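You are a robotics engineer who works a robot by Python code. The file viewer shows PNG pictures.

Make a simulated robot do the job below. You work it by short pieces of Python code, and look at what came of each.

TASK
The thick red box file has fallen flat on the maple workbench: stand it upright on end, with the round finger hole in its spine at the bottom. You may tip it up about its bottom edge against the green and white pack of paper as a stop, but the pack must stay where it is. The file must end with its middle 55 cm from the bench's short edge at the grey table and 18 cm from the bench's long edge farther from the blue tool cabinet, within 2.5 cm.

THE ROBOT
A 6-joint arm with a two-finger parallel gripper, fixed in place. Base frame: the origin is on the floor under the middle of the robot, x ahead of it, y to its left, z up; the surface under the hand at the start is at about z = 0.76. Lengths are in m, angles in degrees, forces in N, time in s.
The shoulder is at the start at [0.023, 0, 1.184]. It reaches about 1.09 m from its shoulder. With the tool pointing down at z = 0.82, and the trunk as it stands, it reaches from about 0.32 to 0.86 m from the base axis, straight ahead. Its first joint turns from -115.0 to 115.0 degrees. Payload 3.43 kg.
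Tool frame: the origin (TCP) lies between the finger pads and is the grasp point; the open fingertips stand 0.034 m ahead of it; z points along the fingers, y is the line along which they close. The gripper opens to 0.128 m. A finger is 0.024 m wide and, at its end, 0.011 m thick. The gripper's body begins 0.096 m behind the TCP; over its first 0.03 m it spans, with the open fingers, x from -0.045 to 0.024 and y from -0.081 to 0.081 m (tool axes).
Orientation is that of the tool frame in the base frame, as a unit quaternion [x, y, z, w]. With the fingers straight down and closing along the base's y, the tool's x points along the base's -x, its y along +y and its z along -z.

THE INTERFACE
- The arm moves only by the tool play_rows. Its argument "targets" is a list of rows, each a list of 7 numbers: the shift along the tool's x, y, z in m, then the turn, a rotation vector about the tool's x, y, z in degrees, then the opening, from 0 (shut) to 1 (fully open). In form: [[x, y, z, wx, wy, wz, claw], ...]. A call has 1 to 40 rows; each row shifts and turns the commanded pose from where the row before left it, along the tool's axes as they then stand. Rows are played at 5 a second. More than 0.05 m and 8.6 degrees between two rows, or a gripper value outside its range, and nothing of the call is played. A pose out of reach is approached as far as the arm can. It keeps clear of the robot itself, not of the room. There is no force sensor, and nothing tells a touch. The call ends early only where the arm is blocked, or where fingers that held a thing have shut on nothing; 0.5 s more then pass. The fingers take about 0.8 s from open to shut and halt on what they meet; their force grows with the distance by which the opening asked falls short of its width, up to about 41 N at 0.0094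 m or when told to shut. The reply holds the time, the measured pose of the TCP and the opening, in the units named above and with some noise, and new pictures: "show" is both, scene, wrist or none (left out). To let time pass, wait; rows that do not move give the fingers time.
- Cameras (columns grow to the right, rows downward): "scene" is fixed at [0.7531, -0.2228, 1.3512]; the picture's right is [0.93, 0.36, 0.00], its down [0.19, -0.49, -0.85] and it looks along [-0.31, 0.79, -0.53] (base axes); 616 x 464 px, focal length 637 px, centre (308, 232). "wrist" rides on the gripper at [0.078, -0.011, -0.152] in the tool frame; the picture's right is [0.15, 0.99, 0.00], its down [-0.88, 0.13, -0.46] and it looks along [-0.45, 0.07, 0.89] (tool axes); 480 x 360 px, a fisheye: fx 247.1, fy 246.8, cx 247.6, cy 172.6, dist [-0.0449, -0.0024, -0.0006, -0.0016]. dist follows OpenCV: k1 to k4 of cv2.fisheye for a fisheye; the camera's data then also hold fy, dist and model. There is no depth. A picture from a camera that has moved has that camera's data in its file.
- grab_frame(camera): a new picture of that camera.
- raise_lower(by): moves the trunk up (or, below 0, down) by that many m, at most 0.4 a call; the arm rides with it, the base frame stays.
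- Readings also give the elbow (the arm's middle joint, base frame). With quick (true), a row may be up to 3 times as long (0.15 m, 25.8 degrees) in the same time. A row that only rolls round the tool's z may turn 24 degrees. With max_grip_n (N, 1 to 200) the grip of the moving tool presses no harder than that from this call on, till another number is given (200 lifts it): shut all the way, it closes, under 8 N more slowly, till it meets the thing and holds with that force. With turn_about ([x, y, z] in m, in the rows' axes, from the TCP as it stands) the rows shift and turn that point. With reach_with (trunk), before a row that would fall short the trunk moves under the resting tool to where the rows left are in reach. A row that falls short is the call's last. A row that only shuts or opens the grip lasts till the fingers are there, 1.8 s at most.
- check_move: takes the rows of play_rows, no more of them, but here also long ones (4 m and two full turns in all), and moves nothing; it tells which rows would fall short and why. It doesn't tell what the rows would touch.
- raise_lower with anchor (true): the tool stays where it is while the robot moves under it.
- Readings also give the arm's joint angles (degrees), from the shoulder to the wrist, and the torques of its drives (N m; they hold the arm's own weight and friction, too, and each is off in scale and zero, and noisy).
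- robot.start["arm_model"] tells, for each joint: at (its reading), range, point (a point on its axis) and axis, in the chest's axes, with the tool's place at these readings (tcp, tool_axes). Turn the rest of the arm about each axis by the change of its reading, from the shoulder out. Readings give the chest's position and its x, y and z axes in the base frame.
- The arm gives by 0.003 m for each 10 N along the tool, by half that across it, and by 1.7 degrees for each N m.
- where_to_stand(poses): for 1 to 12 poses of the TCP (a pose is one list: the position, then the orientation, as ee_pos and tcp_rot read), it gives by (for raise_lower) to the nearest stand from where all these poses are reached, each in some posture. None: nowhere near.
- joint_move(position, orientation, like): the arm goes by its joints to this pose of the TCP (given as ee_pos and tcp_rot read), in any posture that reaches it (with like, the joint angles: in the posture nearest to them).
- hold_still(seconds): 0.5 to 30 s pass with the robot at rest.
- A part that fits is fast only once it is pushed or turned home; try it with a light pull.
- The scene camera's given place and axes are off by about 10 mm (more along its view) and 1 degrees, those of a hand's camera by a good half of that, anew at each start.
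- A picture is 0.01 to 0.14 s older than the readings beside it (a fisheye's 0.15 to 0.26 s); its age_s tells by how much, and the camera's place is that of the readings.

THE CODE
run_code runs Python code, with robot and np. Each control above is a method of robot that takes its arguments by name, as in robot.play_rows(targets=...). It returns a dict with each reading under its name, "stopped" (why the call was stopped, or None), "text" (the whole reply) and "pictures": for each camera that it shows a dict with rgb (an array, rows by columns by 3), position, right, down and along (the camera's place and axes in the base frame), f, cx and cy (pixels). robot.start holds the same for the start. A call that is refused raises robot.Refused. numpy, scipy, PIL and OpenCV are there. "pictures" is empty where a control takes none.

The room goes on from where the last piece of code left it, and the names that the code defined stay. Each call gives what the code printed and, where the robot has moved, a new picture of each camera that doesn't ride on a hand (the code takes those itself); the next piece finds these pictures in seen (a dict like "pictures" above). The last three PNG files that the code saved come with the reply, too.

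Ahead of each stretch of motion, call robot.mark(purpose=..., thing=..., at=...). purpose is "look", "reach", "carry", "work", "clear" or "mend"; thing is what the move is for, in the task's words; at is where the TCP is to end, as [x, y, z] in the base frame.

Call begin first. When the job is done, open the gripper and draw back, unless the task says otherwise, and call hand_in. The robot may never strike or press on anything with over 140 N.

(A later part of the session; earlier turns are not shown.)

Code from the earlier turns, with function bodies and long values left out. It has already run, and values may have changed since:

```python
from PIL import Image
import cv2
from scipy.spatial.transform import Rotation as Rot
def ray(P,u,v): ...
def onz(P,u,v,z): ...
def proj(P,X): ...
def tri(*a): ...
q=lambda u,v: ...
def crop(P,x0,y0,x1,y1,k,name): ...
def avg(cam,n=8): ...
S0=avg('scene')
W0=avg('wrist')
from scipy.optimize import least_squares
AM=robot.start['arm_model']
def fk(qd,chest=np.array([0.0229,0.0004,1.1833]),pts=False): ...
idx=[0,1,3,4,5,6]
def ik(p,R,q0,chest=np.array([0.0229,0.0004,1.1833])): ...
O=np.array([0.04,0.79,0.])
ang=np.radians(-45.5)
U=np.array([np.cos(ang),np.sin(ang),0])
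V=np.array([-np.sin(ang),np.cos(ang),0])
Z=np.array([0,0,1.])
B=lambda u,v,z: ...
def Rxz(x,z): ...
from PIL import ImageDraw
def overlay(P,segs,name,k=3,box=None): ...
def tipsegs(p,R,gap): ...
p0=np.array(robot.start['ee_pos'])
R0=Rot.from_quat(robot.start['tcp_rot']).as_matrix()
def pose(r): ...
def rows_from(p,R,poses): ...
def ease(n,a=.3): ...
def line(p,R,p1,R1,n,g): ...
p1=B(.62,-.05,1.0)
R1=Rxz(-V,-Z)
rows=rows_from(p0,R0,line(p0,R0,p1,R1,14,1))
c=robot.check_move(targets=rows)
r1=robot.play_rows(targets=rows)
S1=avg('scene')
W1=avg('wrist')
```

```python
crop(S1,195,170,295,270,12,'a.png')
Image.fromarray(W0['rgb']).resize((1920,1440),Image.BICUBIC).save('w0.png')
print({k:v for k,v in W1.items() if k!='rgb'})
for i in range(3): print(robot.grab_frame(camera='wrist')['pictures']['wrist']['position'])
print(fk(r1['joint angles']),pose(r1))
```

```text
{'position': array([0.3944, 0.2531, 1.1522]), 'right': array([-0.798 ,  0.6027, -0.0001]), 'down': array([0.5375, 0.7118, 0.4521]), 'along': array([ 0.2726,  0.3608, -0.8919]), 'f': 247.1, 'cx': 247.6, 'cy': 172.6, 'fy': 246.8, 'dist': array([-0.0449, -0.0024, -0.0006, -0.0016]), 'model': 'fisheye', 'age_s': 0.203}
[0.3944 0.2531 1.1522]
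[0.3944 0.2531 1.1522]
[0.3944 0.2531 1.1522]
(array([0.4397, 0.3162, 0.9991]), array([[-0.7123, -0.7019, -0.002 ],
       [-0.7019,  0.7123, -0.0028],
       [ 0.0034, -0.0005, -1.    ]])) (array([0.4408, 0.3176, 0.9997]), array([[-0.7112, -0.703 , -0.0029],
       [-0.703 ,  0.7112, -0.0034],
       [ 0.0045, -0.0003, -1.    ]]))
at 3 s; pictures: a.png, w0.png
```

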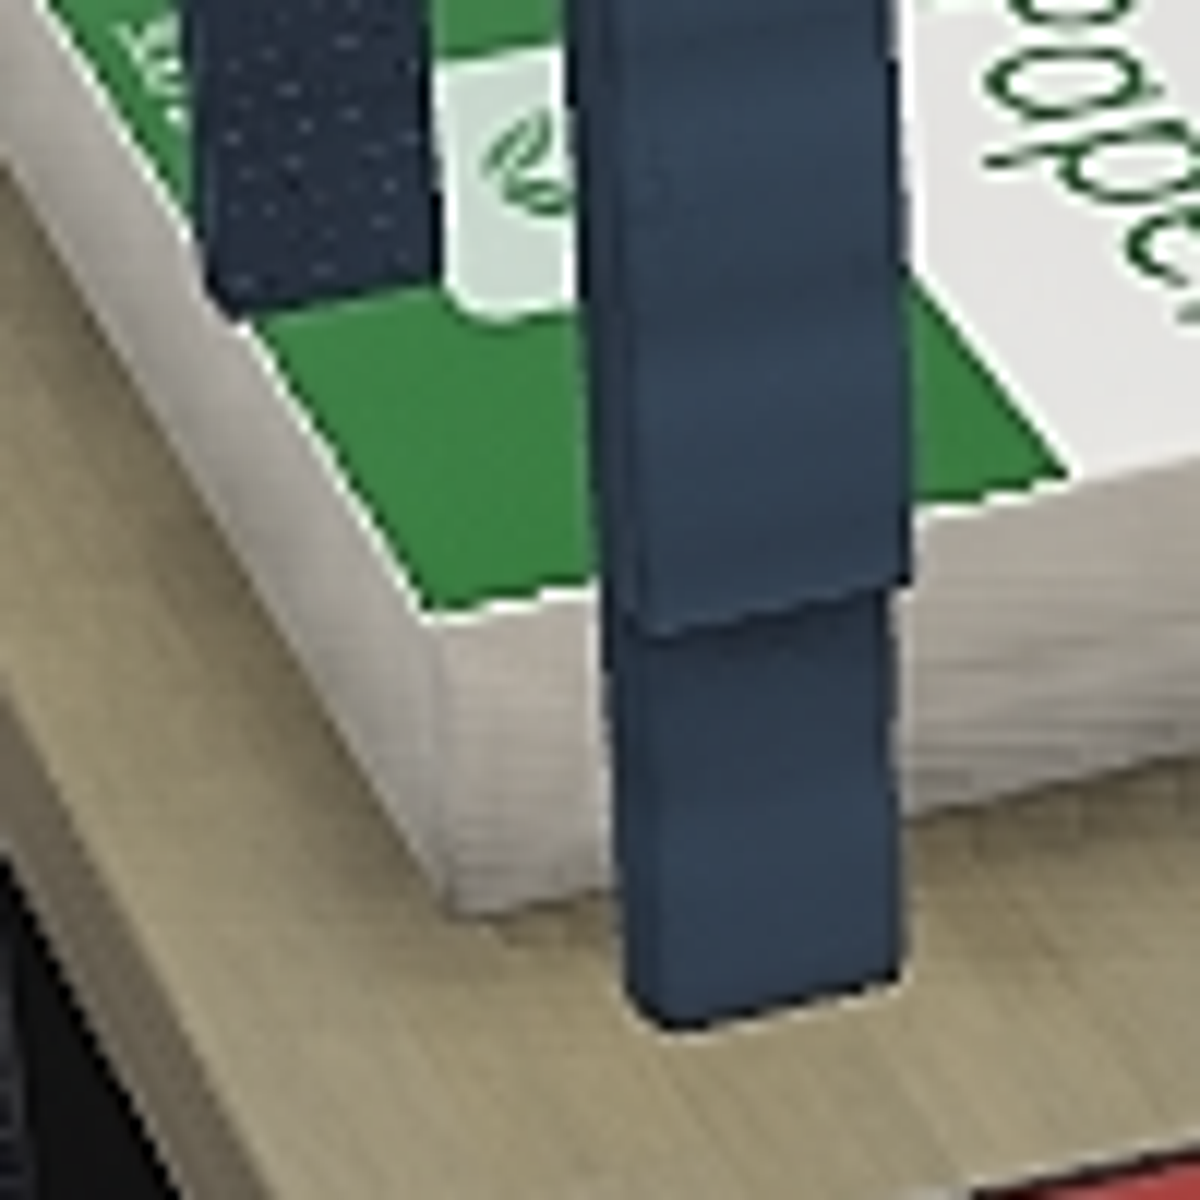

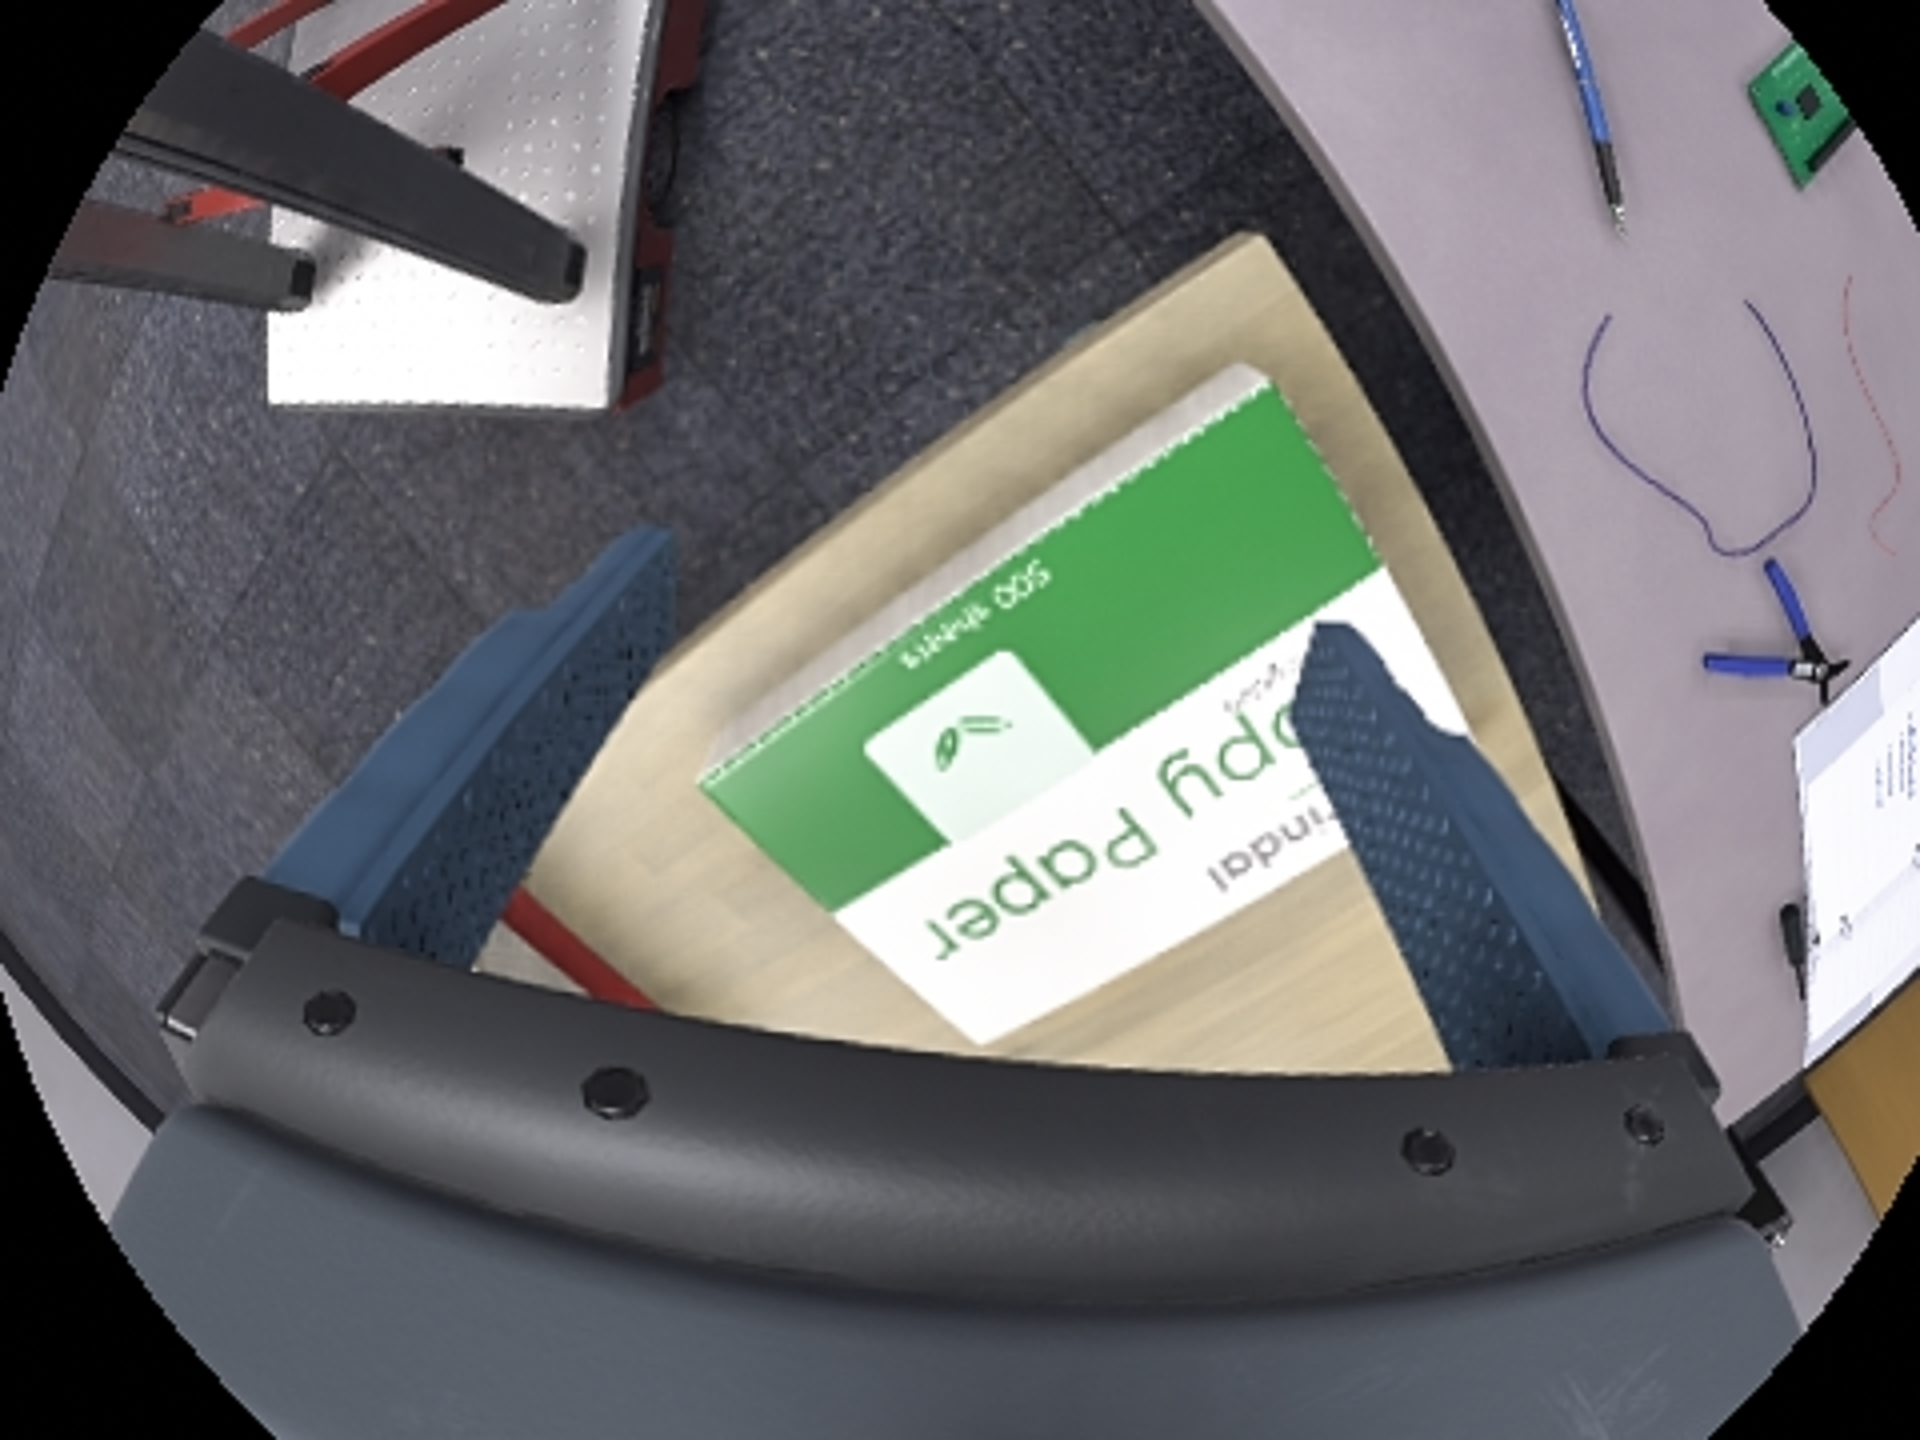

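```python
qk=lambda k,x0=0,y0=0:(lambda u,v:(x0+(u+.5)/k-.5,y0+(v+.5)/k-.5))
q3,q4=qk(3),qk(4)
PRI={}
def par(n,v,s): PRI[n]=(np.atleast_1d(np.array(v,float)),np.atleast_1d(np.array(s,float))*np.ones(np.size(v)))
par('st',[0,0,0],.012);par('sr',[0,0,0],.018);par('wt',[0,0,0],.006);par('wr',[0,0,0],.01)
par('sf',0,.004);par('wf',0,.004)
par('bench',[.04,.79,np.radians(-45.5),.76,.9],[.1,.1,.1,.01,.2])
par('pack',[.04,.04,0,.297,.21,.05,.09],[.05,.05,.1,.01,.01,.01,.02])
par('file',[.54,-.05,0,.318,.285,.08],[.05,.05,.1,.02,.02,.02])
par('tip',[.012,.064,.034,.009],[.001,.001,.001,.002])
VIEW={}
def addview(i,r,W):
    VIEW[i]=(pose(r),W);par(f'n{i}',np.zeros(6),[.001]*3+[.004]*3)
addview(0,robot.start,W0);addview(1,r1,W1)
Rz=lambda a:np.array([[np.cos(a),-np.sin(a),0],[np.sin(a),np.cos(a),0],[0,0,1]])
def unpack(x):
    d={};i=0
    for n,(v,s) in PRI.items(): d[n]=v+s*x[i:i+len(v)];i+=len(v)
    return d
def tool(d,i):
    (p,R),W=VIEW[i];n=d[f'n{i}'];return p+n[:3],Rot.from_rotvec(n[3:]).as_matrix()@R
def wcam(d,W,pR,pR2=None):
    p,R=pR;p2,R2=pR2 or pR
    C=R.T@np.stack([W['right'],W['down'],W['along']],1);c=R.T@(W['position']-p)
    C=R2@Rot.from_rotvec(d['wr']).as_matrix()@C
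    P=dict(W);P.update(position=p2+R2@(c+d['wt']),right=C[:,0],down=C[:,1],along=C[:,2],f=W['f']*(1+d['wf'][0]),fy=W['fy']*(1+d['wf'][0]));return P
def cam(d,i,S=None):
    if i=='s':
        C=Rot.from_rotvec(d['sr']).as_matrix()@np.stack([S0['right'],S0['down'],S0['along']],1)
        P=dict(S or S0);P.update(position=S0['position']+d['st'],right=C[:,0],down=C[:,1],along=C[:,2],f=S0['f']*(1+d['sf'][0]));return P
    return wcam(d,VIEW[i][1],VIEW[i][0],tool(d,i))
def bw(d,X): b=d['bench'];return Rz(b[2])@np.array(X)+[b[0],b[1],b[3]]
def wb(d,X): b=d['bench'];return Rz(b[2]).T@(np.array(X)-[b[0],b[1],b[3]])
def pt(d,k):
    if k[0]=='b': return bw(d,[k[1],k[2]*d['bench'][4],0])
    if k[0] in('pack','file'):
        a=d[k[0]];y=a[6] if k[2]=='g' else k[2]*a[4]
        return bw(d,Rz(a[2])@np.array([k[1]*a[3],y,k[3]*a[5]])+[a[0],a[1],0])
    if k[0]=='tip':
        p,R=tool(d,k[1]);t=d['tip'];return p+R@np.array([k[2]*t[0],k[3]*(t[1]+k[4]*t[3]),t[2]])
    if k[0]=='free': return d[k[1]]
PT=[];LN=[]
for k,uv in [(('b',0,0),(497,505)),(('b',0,1),(1572,308)),(('pack',0,0,1),(560,447)),(('pack',1,0,1),(693,663)),(('pack',1,1,1),(1043,586)),(('pack',0,1,1),(857,395)),(('pack',1,'g',1),(852,629)),(('pack',0,'g',1),(693,424)),(('pack',1,0,0),(698,740)),(('pack',1,1,0),(1041,659)),(('file',0,0,1),(617,853)),(('file',0,1,1),(1178,733)),(('file',1,1,1),(1608,1177)),(('file',1,1,0),(1571,1299)),(('file',0,0,0),(624,990))]: PT.append(('s',k,q3(*uv),.7))
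for k,uv in [(('b',0,0),(1262,236)),(('pack',0,0,1),(1269,378)),(('pack',0,0,0),(1240,362)),(('pack',1,0,1),(695,785)),(('pack',1,1,1),(981,1045)),(('pack',1,'g',1),(832,913)),(('pack',0,'g',1),(1385,566))]: PT.append((0,k,q4(*uv),.7))
for k,uv in [(('pack',1,0,1),(1542,679)),(('pack',0,0,1),(1875,741)),(('pack',1,0,0),(1497,633)),(('pack',1,1,1),(1385,1030)),(('pack',1,1,0),(1359,968)),(('pack',0,1,1),(1733,1010)),(('pack',0,'g',1),(1818,872)),(('file',0,0,1),(1214,400)),(('file',0,0,0),(1175,357)),(('file',1,0,1),(330,333)),(('file',1,0,0),(432,297)),(('file',0,1,1),(1061,1014))]: PT.append((1,k,q4(*uv),.7))
qa=qk(12,195,170)
for k,uv in [(('tip',1,1,1,0),(228,325)),(('tip',1,-1,1,0),(445,280)),(('tip',1,1,-1,1),(665,1037)),(('tip',1,-1,-1,1),(903,980))]: PT.append(('s',k,qa(*uv),.7))
qa=qk(9,90,0)
for k,uv in [(('tip',0,1,1,0),(785,588)),(('tip',0,-1,1,0),(885,602)),(('tip',0,1,-1,1),(362,815)),(('tip',0,-1,-1,0),(503,817))]: PT.append(('s',k,qa(*uv),.8))
for k,uv in [(('tip',1,1,-1,0),(676,532)),(('tip',1,-1,-1,0),(676,638)),(('tip',1,1,1,0),(1316,620)),(('tip',1,-1,1,0),(1287,717))]: PT.append((1,k,q4(*uv),1.))
NE=(('b',0,0),('b',1,0));SE=(('b',0,0),('b',0,1));FE=(('b',0,1),('b',1,1))
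LN+=[('s',NE,q3(667,838)),('s',FE,q3(1847,450)),('s',(('file',0,0,1),('file',1,0,1)),qk(7,180,260)(785,1420)),('s',(('file',1,0,1),('file',1,1,1)),qk(7,320,360)(40,718))]
LN+=[(0,NE,q4(660,675)),(0,NE,q4(1000,395)),(0,SE,q4(1590,900)),(0,SE,q4(1448,560)),(1,NE,q4(10,428)),(1,NE,q4(320,409)),(1,NE,q4(1210,485)),(1,NE,q4(1870,655)),(1,(('file',1,0,1),('file',1,1,1)),q4(376,733)),(1,(('file',0,1,1),('file',1,1,1)),q4(500,934))]
for n,x0,obs in [('f1',[0,.95,.78],[('s',q3(622,415)),(0,q4(1609,315)),(1,q4(1883,816))]),('f2',[.2,1.1,.78],[('s',q3(900,373)),(0,q4(1706,662)),(1,q4(1750,1032))]),('f3',[.2,1.1,.78],[('s',q3(833,347)),(0,q4(1769,562)),(1,q4(1808,1001))]),('f4',[.26,.28,.25],[(0,q4(608,405)),(1,q4(1082,153))]),('f5',[0,1,.78],[('s',q3(570,406)),(0,q4(1623,238))])]:
    par(n,x0,.3)
    for c_,uv in obs: PT.append((c_,('free',n),uv,1.))
def resid(x,show=False):
    d=unpack(x);C={i:cam(d,i) for i in ['s',*VIEW]};r=[]
    for i,k,uv,s in PT:
        e=proj(C[i],pt(d,k))[0]-uv;r+=list(e/s)
        if show and np.abs(e).max()>.9: print(i,k,e)
    for i,(a,b),uv in LN:
        o,dd=ray(C[i],*uv);n=np.cross(pt(d,a)-o,pt(d,b)-o);e=dd@n/np.linalg.norm(n)*C[i]['f'];r.append(e/.7)
        if show and abs(e)>.9: print(i,a,b,uv,e)
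    return np.r_[r,x]
def solve():
    n=sum(len(v) for v,s in PRI.values());s=least_squares(resid,np.zeros(n),loss='soft_l1',f_scale=2.)
    resid(s.x,True);d=unpack(s.x);sd=np.sqrt(np.diag(np.linalg.inv(s.jac.T@s.jac)));i=0
    for k,(v,sg) in PRI.items(): print(k,d[k],'+-',sd[i:i+len(v)]*sg);i+=len(v)
    return d
D=solve()
```

```text
s ('b', 0, 0) [-1.2155 -0.9609]
s ('pack', 1, 1, 0) [0.5929 1.1136]
s ('file', 0, 0, 1) [0.2973 2.021 ]
s ('file', 0, 1, 1) [-1.0209 -3.2718]
s ('file', 1, 1, 1) [-0.4712 -3.8017]
s ('file', 0, 0, 0) [ 2.4917 -1.9268]
0 ('b', 0, 0) [-0.906  -0.4919]
1 ('pack', 1, 0, 1) [1.0262 0.6042]
1 ('pack', 0, 0, 1) [0.6158 0.9196]
1 ('file', 0, 0, 1) [-0.3765 -0.9838]
1 ('file', 0, 0, 0) [-0.3465  1.2685]
1 ('file', 1, 0, 1) [ 1.5414 -1.1133]
1 ('file', 1, 0, 0) [-0.669   1.1729]
1 ('file', 0, 1, 1) [-0.0013  1.6814]
s ('file', 0, 0, 1) ('file', 1, 0, 1) (291.7142857142857, 462.42857142857144) -2.02580068709894
s ('file', 1, 0, 1) ('file', 1, 1, 1) (325.2857142857143, 462.1428571428571) -1.5859927586141453
0 ('b', 0, 0) ('b', 1, 0) (249.625, 98.375) 2.83647221257408
st [-0.0039 -0.0111 -0.0036] +- [0.0033 0.0044 0.0039]
sr [-0.0083 -0.0026  0.0134] +- [0.0022 0.0027 0.0029]
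wt [-0.0005  0.0018  0.0075] +- [0.0012 0.0011 0.002 ]
wr [ 0.0006 -0.012  -0.0002] +- [0.0039 0.0046 0.0033]
sf [0.0005] +- [0.0037]
wf [-0.0008] +- [0.0032]
bench [ 0.0387  0.7411 -0.7845  0.7621  0.9089] +- [0.002  0.0022 0.0034 0.0021 0.0059]
pack [0.0382 0.0407 0.0011 0.2973 0.2106 0.0505 0.0925] +- [0.0013 0.001  0.0027 0.0015 0.0013 0.001  0.0009]
file [ 0.5175 -0.0486 -0.0021  0.3169  0.2803  0.0724] +- [0.0025 0.001  0.0029 0.0021 0.002  0.0015]
tip [0.0115 0.0648 0.0338 0.009 ] +- [0.0003 0.0006 0.001  0.0013]
n0 [ 0.0002  0.0002 -0.0003 -0.001   0.0033  0.001 ] +- [0.001  0.001  0.0009 0.0033 0.0038 0.0029]
n1 [-0.0002 -0.0001  0.0003  0.0051 -0.0028  0.0011] +- [0.001  0.001  0.0009 0.0035 0.0037 0.0028]
f1 [0.023  0.9396 0.741 ] +- [0.0033 0.0052 0.0043]
f2 [0.1939 1.0882 0.7451] +- [0.0029 0.0063 0.0041]
f3 [0.1219 1.116  0.7453] +- [0.0033 0.0073 0.0045]
f4 [0.2849 0.2497 0.181 ] +- [0.0042 0.0047 0.0146]
f5 [-0.0201  0.9371  0.7433] +- [0.0037 0.0055 0.0047]
at 3 s; pictures: none, as the robot has not moved
```

```python
par('file',[.52,-.05,0,.318,.285,.08,.07],[.05,.05,.1,.02,.02,.02,.02])
_pt=pt
def pt(d,k):
    if k[0]=='file':
        a=d['file'];return bw(d,Rz(a[2])@np.array([k[1]*a[3],k[2]*a[4],k[3]*(a[6] if k[2] else a[5])])+[a[0],a[1],0])
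    return _pt(d,k)
LN=[l for l in LN if l[2]!=q4(1000,395)]
D=solve()
def boxsegs(d,n):
    s=[]
    for a in(0,1):
        for b in(0,1):
            s+=[(pt(d,(n,0,a,b)),pt(d,(n,1,a,b))),(pt(d,(n,a,0,b)),pt(d,(n,a,1,b))),(pt(d,(n,a,b,0)),pt(d,(n,a,b,1)))]
    return s
def benchsegs(d): return [(pt(d,('b',0,0)),pt(d,('b',1.2,0))),(pt(d,('b',0,0)),pt(d,('b',0,1))),(pt(d,('b',0,1)),pt(d,('b',1,1)))]
sg=boxsegs(D,'file')+boxsegs(D,'pack')+benchsegs(D)
overlay(cam(D,'s'),sg,'a.png',4,(150,80,616,464));overlay(cam(D,1),sg,'b.png',4,(0,40,480,300))
```

```text
s ('pack', 1, 1, 0) [0.2549 1.2907]
s ('file', 0, 0, 0) [ 2.175  -0.5875]
1 ('pack', 1, 0, 1) [0.9257 0.4604]
1 ('file', 0, 0, 1) [ 0.1866 -1.0076]
1 ('file', 1, 0, 0) [-0.2355  1.5262]
s ('file', 0, 0, 1) ('file', 1, 0, 1) (291.7142857142857, 462.42857142857144) -1.042725688897635
st [-0.0043 -0.0094 -0.0002] +- [0.0033 0.0043 0.0037]
sr [-0.0134 -0.0027  0.0126] +- [0.002  0.0025 0.0029]
wt [-0.0017  0.0017  0.0072] +- [0.0011 0.001  0.002 ]
wr [ 0.0003 -0.0057  0.0001] +- [0.0038 0.0043 0.0033]
sf [-0.0021] +- [0.0038]
wf [0.0005] +- [0.0032]
bench [ 0.0384  0.7423 -0.7865  0.7594  0.9092] +- [0.0019 0.0021 0.0033 0.0021 0.0058]
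pack [0.0385 0.04   0.0021 0.2972 0.2109 0.0511 0.0926] +- [0.0012 0.001  0.0026 0.0015 0.0013 0.001  0.0009]
file [ 0.5188 -0.0497  0.003   0.317   0.2841  0.0793  0.0666] +- [0.0025 0.001  0.0025 0.0018 0.0019 0.0013 0.0011]
tip [0.0115 0.0647 0.0338 0.0089] +- [0.0003 0.0005 0.001  0.0013]
n0 [ 0.0002  0.0002 -0.0006 -0.0021  0.0027  0.0014] +- [0.001  0.001  0.0009 0.0033 0.0036 0.0029]
n1 [-0.0002 -0.0001  0.0006  0.004  -0.0014  0.0006] +- [0.001  0.001  0.0009 0.0033 0.0035 0.0028]
f1 [0.0217 0.941  0.7377] +- [0.0033 0.0052 0.0043]
f2 [0.1934 1.0899 0.741 ] +- [0.0029 0.0063 0.0041]
f3 [0.1211 1.118  0.7411] +- [0.0032 0.0073 0.0045]
f4 [0.2807 0.247  0.1757] +- [0.0041 0.0046 0.0145]
f5 [-0.0217  0.9388  0.7398] +- [0.0037 0.0055 0.0047]
at 3 s; pictures: a.png, b.png
```

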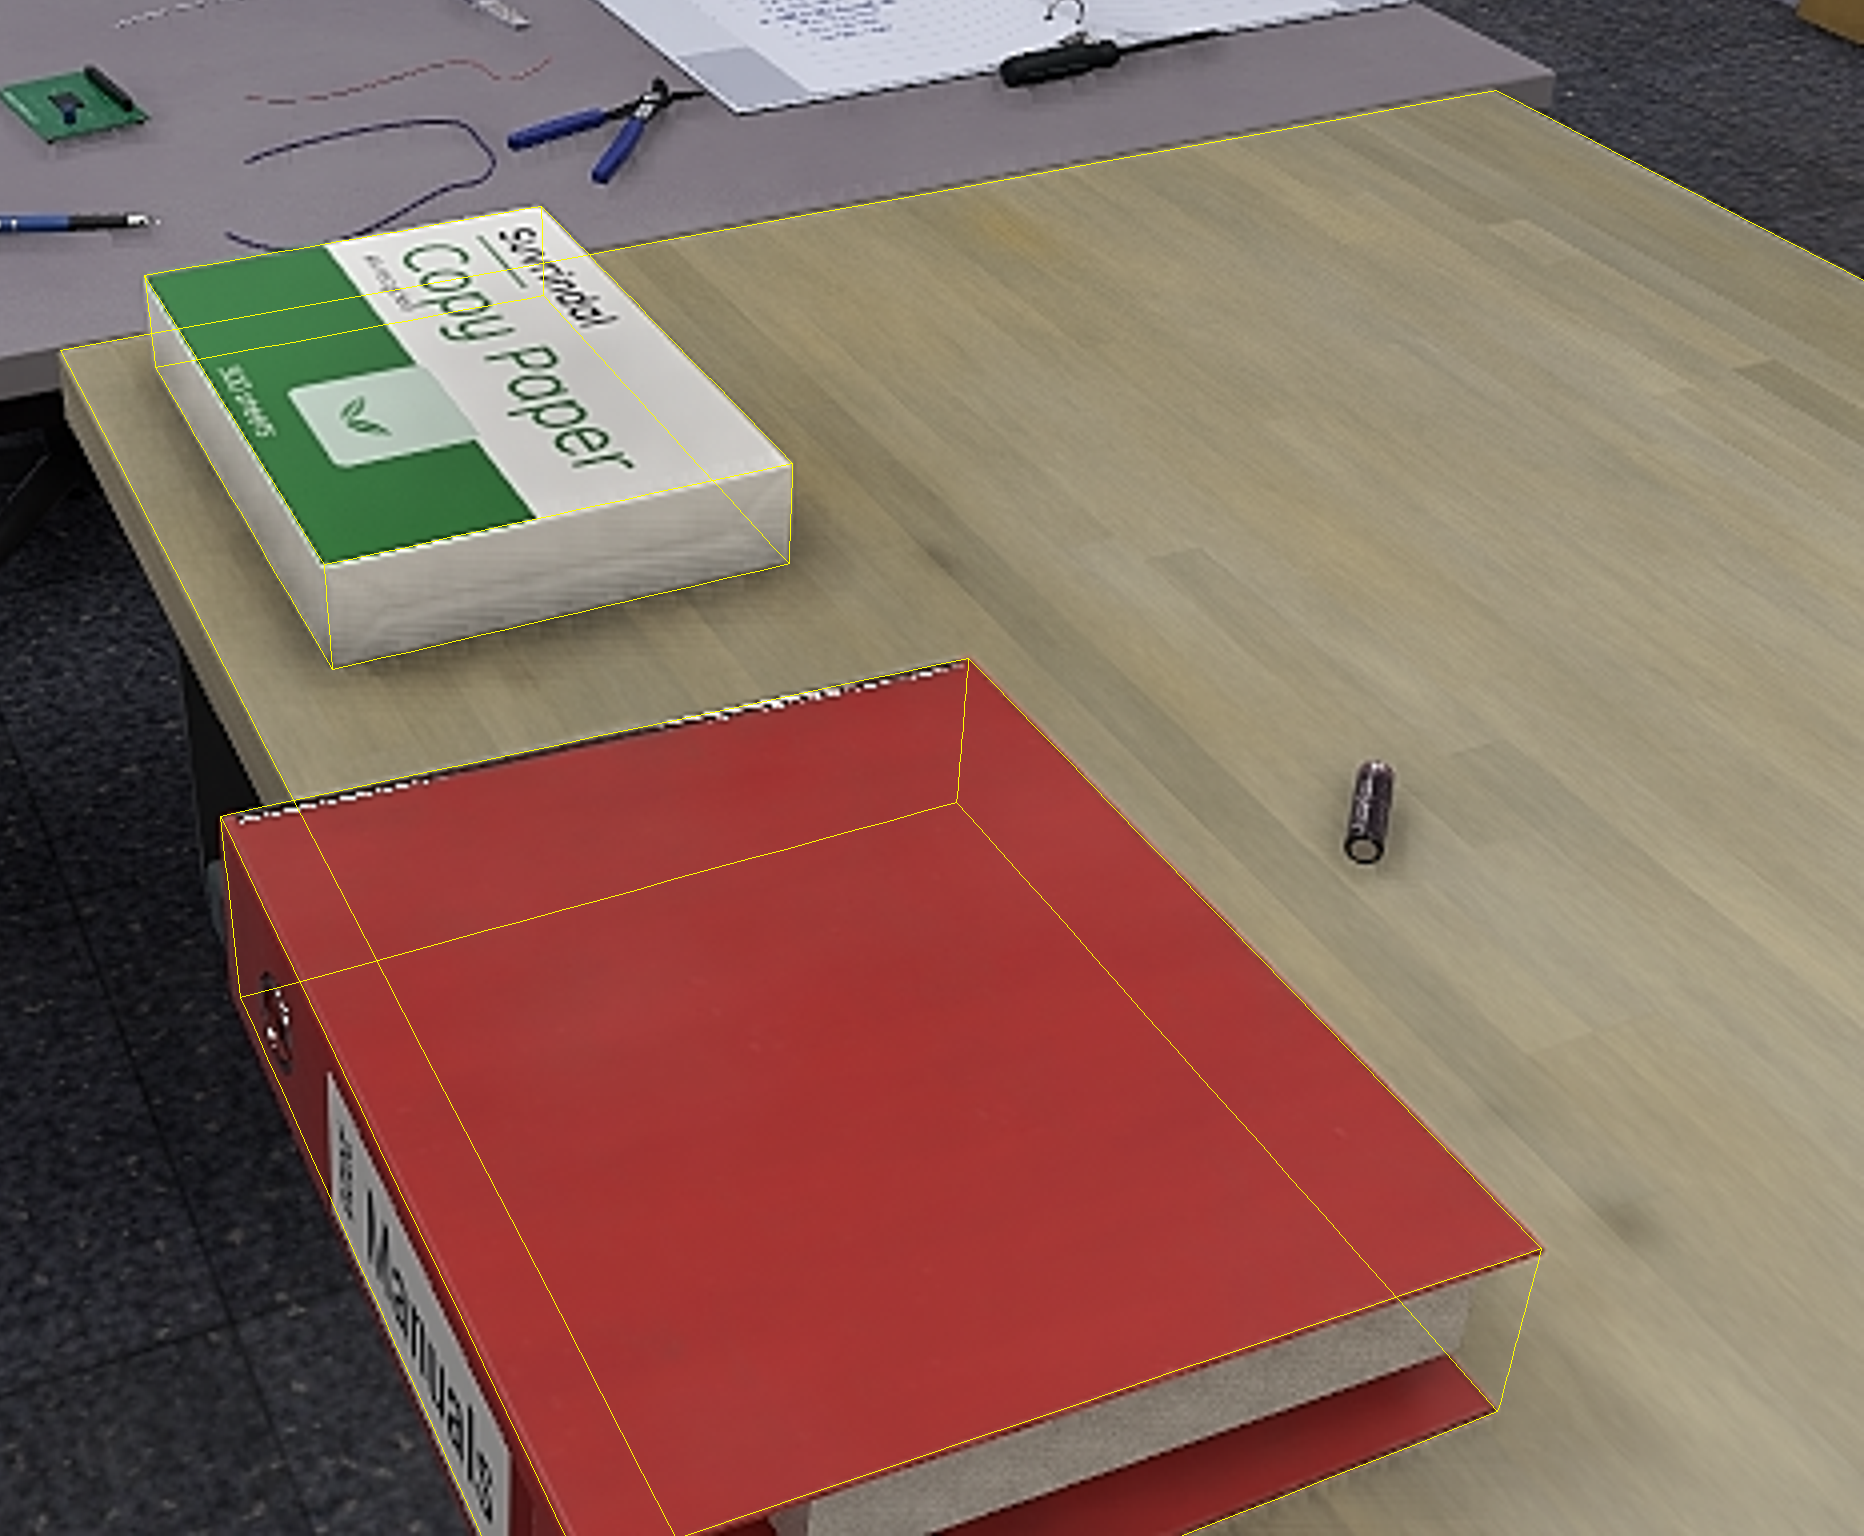

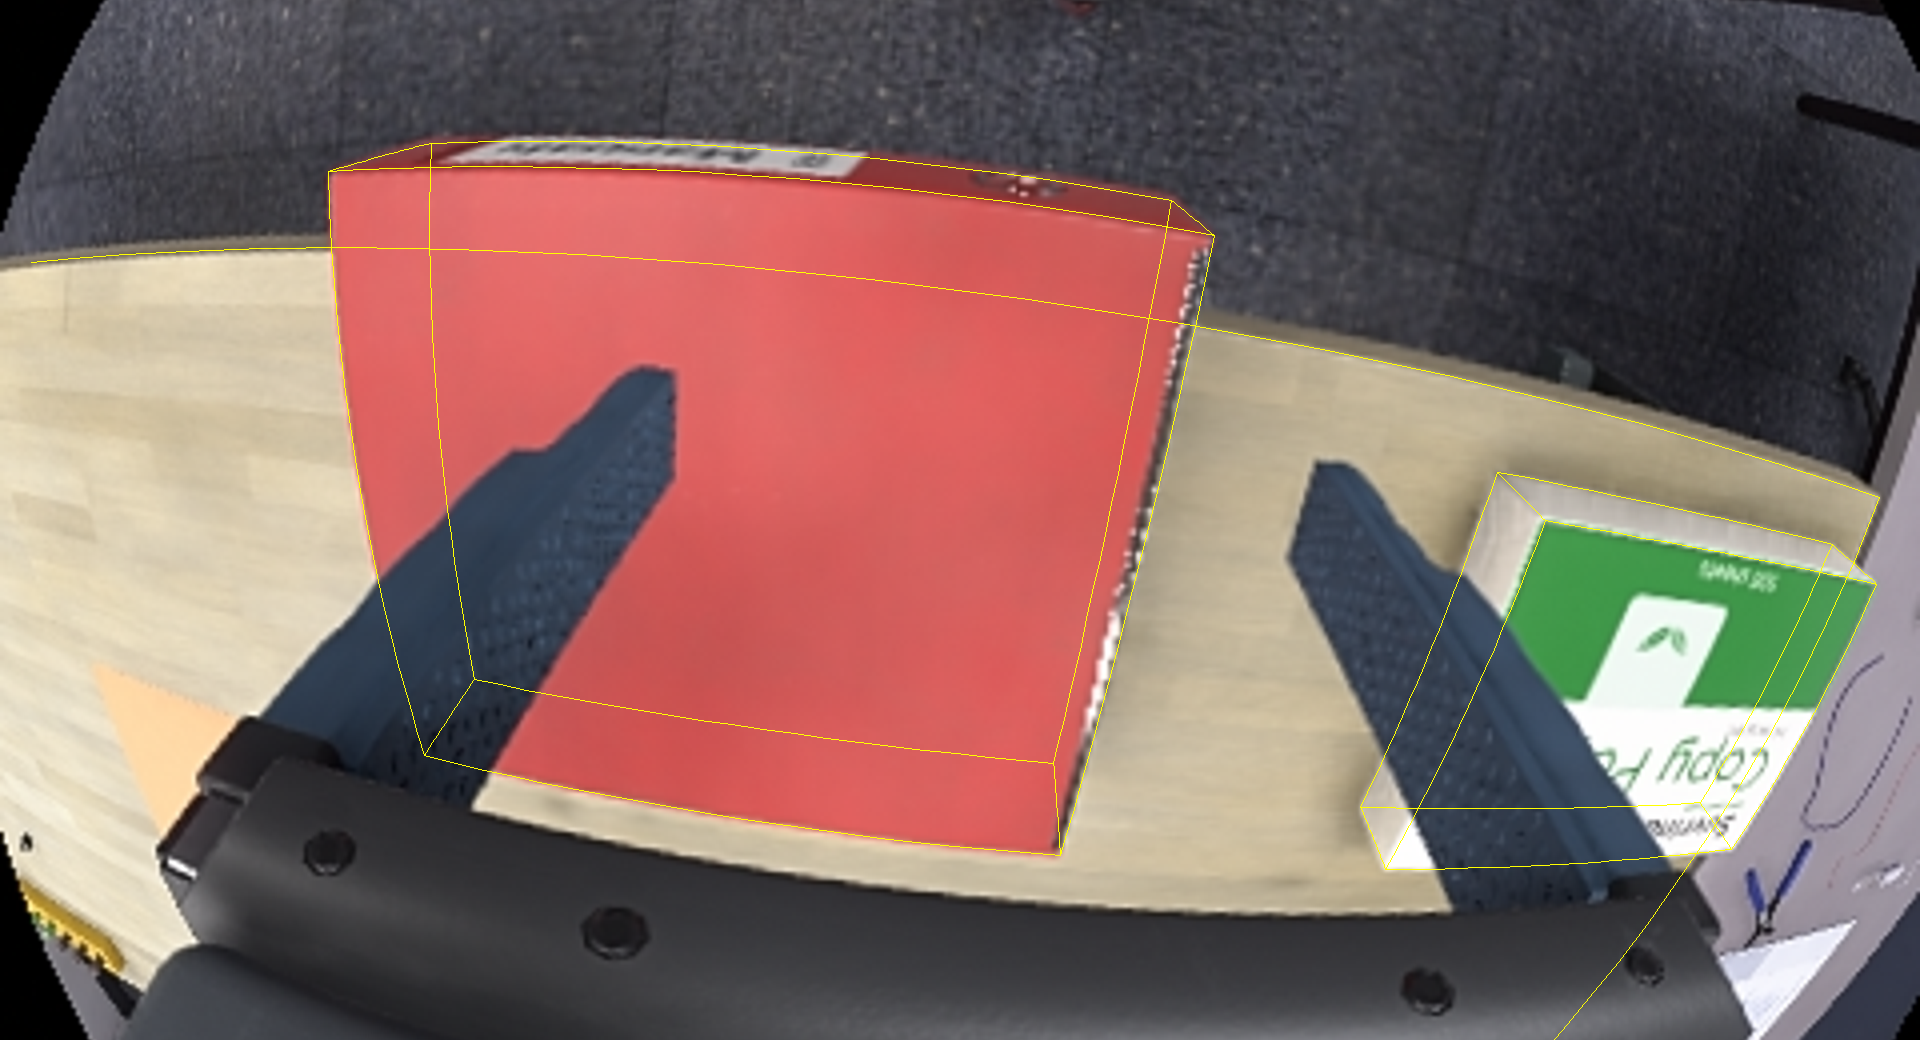

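```python
def setframe(D):
    global O,U,V,ZB
    b=D['bench'];O=np.array([b[0],b[1],0]);U=Rz(b[2])[:,0];V=Rz(b[2])[:,1];ZB=b[3]
setframe(D)
uvz=lambda p:np.array([(p-O)@U,(p-O)@V,p[2]-ZB])
HP=np.array([[x,y,z] for x in(-.012,.012) for y in(-.075,-.064,.064,.075) for z in(.034,0,-.04)]+[[x,y,-.096] for x in(-.045,.024) for y in(-.085,.085)]+[[.1,-.011,-.15]])
def dbox(X,lo,hi): return np.linalg.norm(np.maximum(0,np.maximum(np.array(lo)-X,X-np.array(hi))),axis=1).min()
def clear(p,R):
    X=np.array([uvz(p+R@h) for h in HP]);return dbox(X,[.518,-.052,0],[.837,.235,.08]),dbox(X,[0,0,-.1],[2,.9,0])
qn=np.array(r1['joint angles'])
for vv in(-.12,-.14):
    pp=B(.812,vv,ZB+.04);Rp=Rxz(-U,V);qp,e=ik(pp,Rp,[10,80,0,116,-56,-99,76]);print(vv,pp,qp,e)
    for s in np.linspace(0,1,15):
        T,Rt,PP=fk(qn+(qp-qn)*s,pts=True);print(round(s,2),uvz(T),np.round(clear(T,Rt),3),PP[5])
print(robot.where_to_stand(poses=[[*pp,*Rot.from_matrix(Rp).as_quat()],[*B(.55,-.075,ZB+.295),*Rot.from_matrix(Rxz(-Z,V)).as_quat()],[*B(.55,.05,ZB+.295),*Rot.from_matrix(Rxz(-Z,V)).as_quat()]])['text'])
for vv in(-.075,-.04,.05): print(ik(B(.55,vv,ZB+.295),Rxz(-Z,V),[-45,40,0,130,0,-90,0]))
```

```text
-0.12 [0.527  0.0827 0.7994] [ 16.2088  80.3311   0.     116.3191 -62.1597 -97.9398  75.3138] 3.678265023858799e-10
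0.0 [ 0.585  -0.0169  0.2398] [0.126 0.206] [0.4402 0.3169 1.2501]
0.07 [0.6346 0.0028 0.2046] [0.086 0.166] [0.4623 0.2897 1.2135]
0.14 [0.6805 0.0173 0.1722] [0.051 0.131] [0.4803 0.2597 1.1769]
0.21 [0.7214 0.0268 0.1421] [0.022 0.102] [0.4941 0.2275 1.1405]
0.29 [0.7563 0.0318 0.1143] [0.    0.077] [0.5032 0.1937 1.1045]
0.36 [0.7847 0.0326 0.0889] [0.    0.049] [0.5076 0.1589 1.0689]
0.43 [0.8063 0.0294 0.0661] [0.   0.02] [0.5072 0.1237 1.0341]
0.5 [0.8211 0.0225 0.0465] [0. 0.] [0.502  0.089  1.0001]
0.57 [0.8298 0.0121 0.0307] [0. 0.] [0.492  0.0552 0.9672]
0.64 [ 0.8331 -0.0016  0.0194] [0.    0.001] [0.4776 0.023  0.9354]
0.71 [ 0.8321 -0.0185  0.0131] [0.    0.013] [ 0.4588 -0.007   0.905 ]
0.79 [ 0.8281 -0.0386  0.0122] [0.    0.028] [ 0.4362 -0.0342  0.8761]
0.86 [ 0.8225 -0.0621  0.0167] [0.    0.045] [ 0.4101 -0.0582  0.8487]
0.93 [ 0.8168 -0.0891  0.0263] [0.002 0.064] [ 0.381  -0.0784  0.8231]
1.0 [ 0.812 -0.12   0.04 ] [0.042 0.086] [ 0.3494 -0.0946  0.7993]
-0.14 [0.5129 0.0686 0.7994] [ 19.2443  80.5938   0.     117.3492 -65.2722 -97.7031  73.741 ] 1.8050146771939453e-08
0.0 [ 0.585  -0.0169  0.2398] [0.126 0.206] [0.4402 0.3169 1.2501]
0.07 [0.6369 0.0014 0.2041] [0.085 0.165] [0.463  0.2878 1.213 ]
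0.14 [0.6849 0.0142 0.171 ] [0.05 0.13] [0.4815 0.2558 1.1759]
0.21 [0.7274 0.0217 0.1403] [0.02 0.1 ] [0.4953 0.2215 1.1391]
0.29 [0.7635 0.0246 0.1118] [0.    0.074] [0.5042 0.1856 1.1027]
0.36 [0.7926 0.0232 0.0857] [0.    0.047] [0.508  0.1489 1.0669]
0.43 [0.8143 0.0179 0.0622] [0.    0.019] [0.5066 0.112  1.0319]
0.5 [0.8289 0.009  0.042 ] [0.    0.004] [0.5002 0.0756 0.9979]
0.57 [ 0.8368 -0.0032  0.0258] [0.    0.005] [0.4887 0.0405 0.965 ]
0.64 [ 0.8391 -0.0185  0.0143] [0.    0.018] [0.4725 0.0074 0.9333]
0.71 [ 0.8368 -0.0366  0.0083] [0.    0.026] [ 0.4519 -0.0231  0.9031]
0.79 [ 0.8315 -0.0576  0.0081] [0.    0.039] [ 0.4274 -0.0505  0.8745]
0.86 [ 0.8246 -0.0816  0.0137] [0.    0.065] [ 0.3994 -0.0742  0.8476]
0.93 [ 0.8177 -0.1089  0.0246] [0.014 0.084] [ 0.3684 -0.0937  0.8225]
1.0 [ 0.812 -0.14   0.04 ] [0.059 0.106] [ 0.3352 -0.1088  0.7993]
by: None
(array([ -35.2601,   42.8548,    0.    ,  156.9465,  -10.2626, -109.4957,
         -3.4749]), np.float64(4.371883464414716e-08))
(array([ -36.6256,   41.3063,    0.    ,  152.6423,   -8.5512, -103.7866,
         -2.0687]), np.float64(1.7426697716876279e-09))
(array([-38.8429,  40.6838,   0.    , 140.6778,  -6.0879, -91.3412,
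        -0.1587]), np.float64(6.776475332541964e-13))
at 3 s; pictures: scene
```

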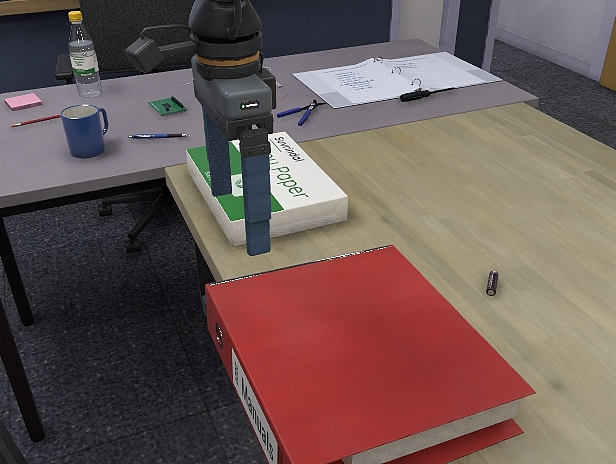

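```python
from scipy.optimize import minimize
LG=.295;UE=.519
def tip_pose(th,du,dv,dz=0,v0=-.042):
    t=np.radians(th);l=np.cos(t)*U+np.sin(t)*Z;n=-np.sin(t)*U+np.cos(t)*Z
    return B(UE+du,v0+dv,ZB+dz)+LG*l+.04*n,Rxz(-l,V)
key=[(0,0,0),(10,0,0),(30,.07,-.03),(50,.07,-.03),(60,.07,-.03),(70,.07,-.015),(80,.07,.015),(90,.07,.05),(90,.07,.088)]
for h in(0,.045,.088):
    ch=np.array([.0229,.0003,1.1832+h]);qq=[0,80,0,110,-46,-97,83];print(h)
    for k in key:
        qq,e=ik(*tip_pose(*k),qq,ch);print(k,qq.round(0))
P7=lambda p,R:[*map(float,p),*map(float,Rot.from_matrix(R).as_quat())]
print(robot.where_to_stand(poses=[P7(*tip_pose(*k)) for k in key]+[P7(B(.812,-.12,ZB+.04),Rxz(-U,V))])['text'])
for k in key: print(k,robot.where_to_stand(poses=[P7(*tip_pose(*k))])['text'])
```

```text
0
(0, 0, 0) [  6.  79.   0. 111. -52. -96.  82.]
(10, 0, 0) [  5.  73.   0. 118. -50. -97.  72.]
(30, 0.07, -0.03) [ 11.  59.   0. 127. -56. -94.  55.]
(50, 0.07, -0.03) [  3.  48.   0. 141. -48. -96.  33.]
(60, 0.07, -0.03) [ -3.  44.   0. 147. -42. -98.  23.]
(70, 0.07, -0.015) [ -14.   42.    0.  150.  -32. -100.   14.]
(80, 0.07, 0.015) [-26.  40.   0. 150. -19. -99.   7.]
(90, 0.07, 0.05) [-38.  40.   0. 146.  -7. -97.  -1.]
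(90, 0.07, 0.088) [-39.  41.   0. 141.  -6. -92.  -0.]
0.045
(0, 0, 0) [  6.  86.   0. 105. -52. -97.  82.]
(10, 0, 0) [  5.  79.   0. 113. -51. -97.  71.]
(30, 0.07, -0.03) [ 11.  66.   0. 123. -56. -95.  53.]
(50, 0.07, -0.03) [  3.  56.   0. 137. -48. -99.  30.]
(60, 0.07, -0.03) [  -3.   53.    0.  143.  -43. -102.   19.]
(70, 0.07, -0.015) [ -14.   51.    0.  147.  -32. -105.   11.]
(80, 0.07, 0.015) [ -26.   49.    0.  146.  -19. -105.    5.]
(90, 0.07, 0.05) [ -38.   49.    0.  143.   -7. -102.   -1.]
(90, 0.07, 0.088) [-39.  48.   0. 138.  -6. -97.  -1.]
0.088
(0, 0, 0) [  6.  91.   0.  99. -51. -96.  82.]
(10, 0, 0) [  5.  85.   0. 107. -51. -98.  71.]
(30, 0.07, -0.03) [ 11.  72.   0. 119. -56. -96.  51.]
(50, 0.07, -0.03) [   3.   63.    0.  133.  -49. -101.   28.]
(60, 0.07, -0.03) [  -3.   60.    0.  139.  -43. -105.   17.]
(70, 0.07, -0.015) [ -14.   58.    0.  143.  -33. -108.    9.]
(80, 0.07, 0.015) [ -26.   57.    0.  143.  -20. -109.    3.]
(90, 0.07, 0.05) [ -38.   56.    0.  140.   -7. -106.   -2.]
(90, 0.07, 0.088) [ -39.   56.    0.  135.   -6. -101.   -1.]
by: None
(0, 0, 0) by: 0.0
(10, 0, 0) by: 0.0
(30, 0.07, -0.03) by: 0.0
(50, 0.07, -0.03) by: 0.0
(60, 0.07, -0.03) by: 0.0
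(70, 0.07, -0.015) by: None
(80, 0.07, 0.015) by: None
(90, 0.07, 0.05) by: 0.0
(90, 0.07, 0.088) by: 0.0
at 3 s; pictures: scene
```

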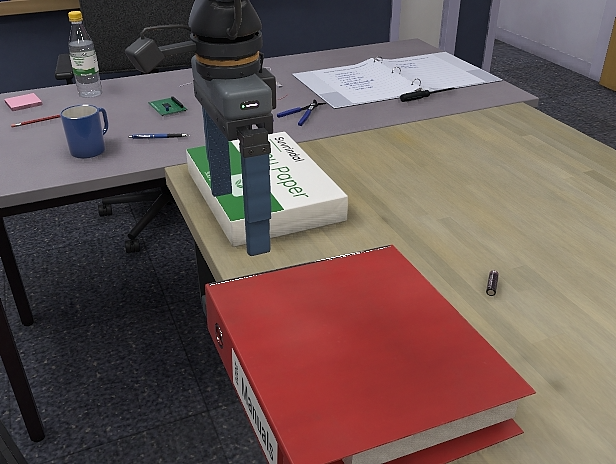

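```python
def plan_approach(qn,pp,Rp,ch,n=20):
    qp,e=ik(pp,Rp,[10,80,0,116,-56,-99,76],ch)
    def path(c,ss):
        cm=(qn+qp)/2;cm[idx]+=c
        return [(1-s)**2*qn+2*s*(1-s)*cm+s*s*qp for s in ss]
    def cost(c):
        F=[fk(x,ch) for x in path(c,np.linspace(0,1,16))]
        L=sum(np.sum((F[i+1][0]-F[i][0])**2) for i in range(15))*15
        pen=sum(max(0,.045-min(clear(*f)))**2 for f in F[1:-1])
        return L+500*pen+2e-5*np.sum(c**2)
    c=minimize(cost,[0,-15,15,0,-10,0],method='Powell',options=dict(maxfev=600)).x
    Q=path(c,ease(n,.25));return Q,[fk(x,ch) for x in Q]
ch=np.array(r1['chest position'])
pp=B(.814,-.125,ZB+.04);Rp=Rxz(-U,V)
Q,F=plan_approach(qn,pp,Rp,ch,22)
for x,f in zip(Q,F): print(x.round(0),uvz(f[0]),np.round(clear(*f),3))
pa,Ra=fk(qn,ch)
app=[(p,R,1) for p,R in F]
rows=rows_from(pa,Ra,app);a=np.array(rows);print(np.linalg.norm(a[:,:3],axis=1).max(),np.linalg.norm(a[:,3:6],axis=1).max())
print(robot.check_move(targets=rows)['text'])
print(robot.check_move(targets=rows_from(pa,Ra,app+[(*tip_pose(*k),1) for k in key[:6]]))['text'])
key2=[(0,0,0),(10,0,0),(30,.07,-.02),(50,.07,-.02),(60,.07,0),(70,.07,.025),(80,.07,.055),(90,.07,.08),(90,.07,.088)]
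print(robot.check_move(targets=rows_from(pa,Ra,app+[(*tip_pose(*k),1) for k in key2]))['text'])
```

```text
[-37.  26.   0. 114.  -0.  40.  -7.] [ 0.5908 -0.0167  0.2376] [0.123 0.203]
[-35.  26.   0. 115.  -2.  36.  -4.] [ 0.6118 -0.0163  0.2299] [0.114 0.195]
[-31.  27.   0. 117.  -4.  31.   1.] [ 0.6476 -0.0171  0.2173] [0.1  0.18]
[-27.  28.   0. 119.  -7.  23.   7.] [ 0.6931 -0.0209  0.2019] [0.083 0.163]
[-22.  29.   0. 121. -10.  13.  14.] [ 0.7405 -0.0282  0.186 ] [0.069 0.149]
[-17.  31.   0. 123. -14.   4.  21.] [ 0.7827 -0.038   0.1716] [0.057 0.138]
[-12.  33.   0. 125. -17.  -5.  28.] [ 0.8172 -0.0484  0.1591] [0.051 0.131]
[ -8.  35.   0. 126. -21. -14.  34.] [ 0.8444 -0.0585  0.1481] [0.046 0.126]
[ -4.  37.   0. 128. -24. -23.  40.] [ 0.8647 -0.0678  0.1382] [0.044 0.124]
[ -0.  40.   0. 128. -28. -31.  45.] [ 0.879  -0.0758  0.1292] [0.044 0.124]
[  3.  43.   0. 129. -32. -39.  50.] [ 0.8879 -0.0825  0.1209] [0.047 0.122]
[  6.  46.   0. 129. -35. -47.  55.] [ 0.8922 -0.0881  0.113 ] [0.051 0.116]
[  8.  50.   0. 128. -39. -55.  59.] [ 0.8923 -0.0927  0.1055] [0.053 0.11 ]
[ 11.  54.   0. 127. -43. -62.  62.] [ 0.8889 -0.0966  0.0979] [0.053 0.105]
[ 13.  58.   0. 126. -46. -69.  66.] [ 0.8823 -0.1003  0.09  ] [0.051 0.099]
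[ 14.  62.   0. 125. -50. -75.  68.] [ 0.8728 -0.1041  0.0816] [0.048 0.094]
[ 15.  67.   0. 123. -53. -82.  71.] [ 0.8606 -0.1083  0.0723] [0.044 0.091]
[ 16.  71.   0. 121. -57. -88.  73.] [ 0.8467 -0.1131  0.0624] [0.039 0.09 ]
[ 17.  75.   0. 119. -60. -92.  74.] [ 0.8331 -0.1179  0.053 ] [0.04  0.089]
[ 17.  78.   0. 118. -62. -96.  75.] [ 0.8222 -0.1219  0.0455] [0.043 0.09 ]
[ 17.  80.   0. 117. -63. -97.  75.] [ 0.8157 -0.1243  0.0412] [0.045 0.091]
[ 17.  80.   0. 116. -63. -98.  75.] [ 0.814 -0.125  0.04 ] [0.046 0.091]
0.0505011046286825 10.117329702459203
every row is in reach
would fall short: row 28 (row 28: joint 3 at its end (1 is at the shoulder); short by 0.051 m and 9.0 degrees; the last pose is in reach with the trunk moved by 0.05 m; with reach_with the robot looks for a place from which the rows are in reach)
every row is in reach
at 3 s; pictures: scene
```

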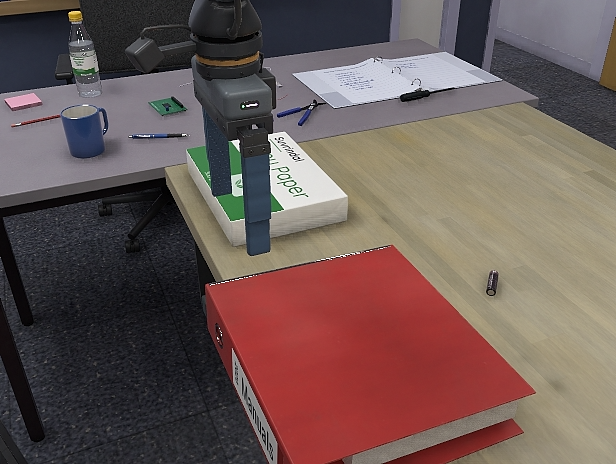

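```python
robot.mark(purpose='reach',thing='red box file',at=pp.tolist())
r2=robot.raise_lower(by=0.085,anchor=True);print(r2['text'])
ch=np.array(r2['chest position']);qn=np.array(r2['joint angles'])
for n in range(26,36):
    Q,F=plan_approach(qn,pp,Rp,ch,n)
    pa,Ra=fk(qn,ch);app=[(p,R,1) for p,R in F]
    rows=rows_from(pa,Ra,app);a=np.array(rows)
    if np.linalg.norm(a[:,:3],axis=1).max()<.049 and np.linalg.norm(a[:,3:6],axis=1).max()<8.5: break
cl=min(min(clear(*f)) for f in F);print(n,cl)
c=robot.check_move(targets=rows_from(pa,Ra,app+[(*tip_pose(*k),1) for k in key]))['text'];print(c)
if c.startswith('every row') and cl>.03:
    r3=robot.play_rows(targets=rows);print(r3['text'],pp,uvz(pose(r3)[0]))
    S2=avg('scene');W2=avg('wrist')
    Image.fromarray(W2['rgb']).resize((1920,1440),Image.BICUBIC).save('w2.png')
    overlay(wcam(D,W2,pose(r3)),sg,'b.png',4)
```

```text
t: 4.9
ee_pos: [0.4405, 0.3178, 0.9992]
tcp_rot: [-0.379, 0.925, -0.002, -0.001]
finger_gap: 0.1281
joint angles: [-35.7, 36.4, 0.0, 111.0, -0.2, 32.8, -8.5]
joint torques: [-0.63, -38.54, 2.41, -6.28, 0.1, -0.02, -0.09]
elbow: [0.2285, 0.1638, 1.5841]
trunk travel left (down, up): [-0.784, 0.006]
chest position: [-0.0006, -0.0003, 1.2682]
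chest axes: [[1.0, 0.0, 0.0001], [0.0, 1.0, -0.0001], [-0.0001, 0.0001, 1.0]]
26 0.040940710805914826
every row is in reach
t: 10.7
ee_pos: [0.5275, 0.0793, 0.801]
tcp_rot: [0.269, 0.654, 0.654, 0.27]
finger_gap: 0.1281
joint angles: [15.8, 91.2, 0.0, 102.0, -61.6, -96.4, 78.2]
joint torques: [-1.06, -41.67, 1.74, 0.38, 0.01, -1.22, 0.0]
elbow: [0.4018, -0.1138, 1.2163]
joints allow a turn about the tool's z of: [90.0, -250.0]
trunk travel left (down, up): [-0.784, 0.006]
chest position: [-0.0004, -0.0004, 1.2678]
chest axes: [[1.0, 0.0, 0.0], [0.0, 1.0, 0.0], [0.0, 0.0, 1.0]] [0.5249 0.0777 0.7994] [ 0.8147 -0.1221  0.0416]
at 11 s; pictures: scene, w2.png, b.png
```

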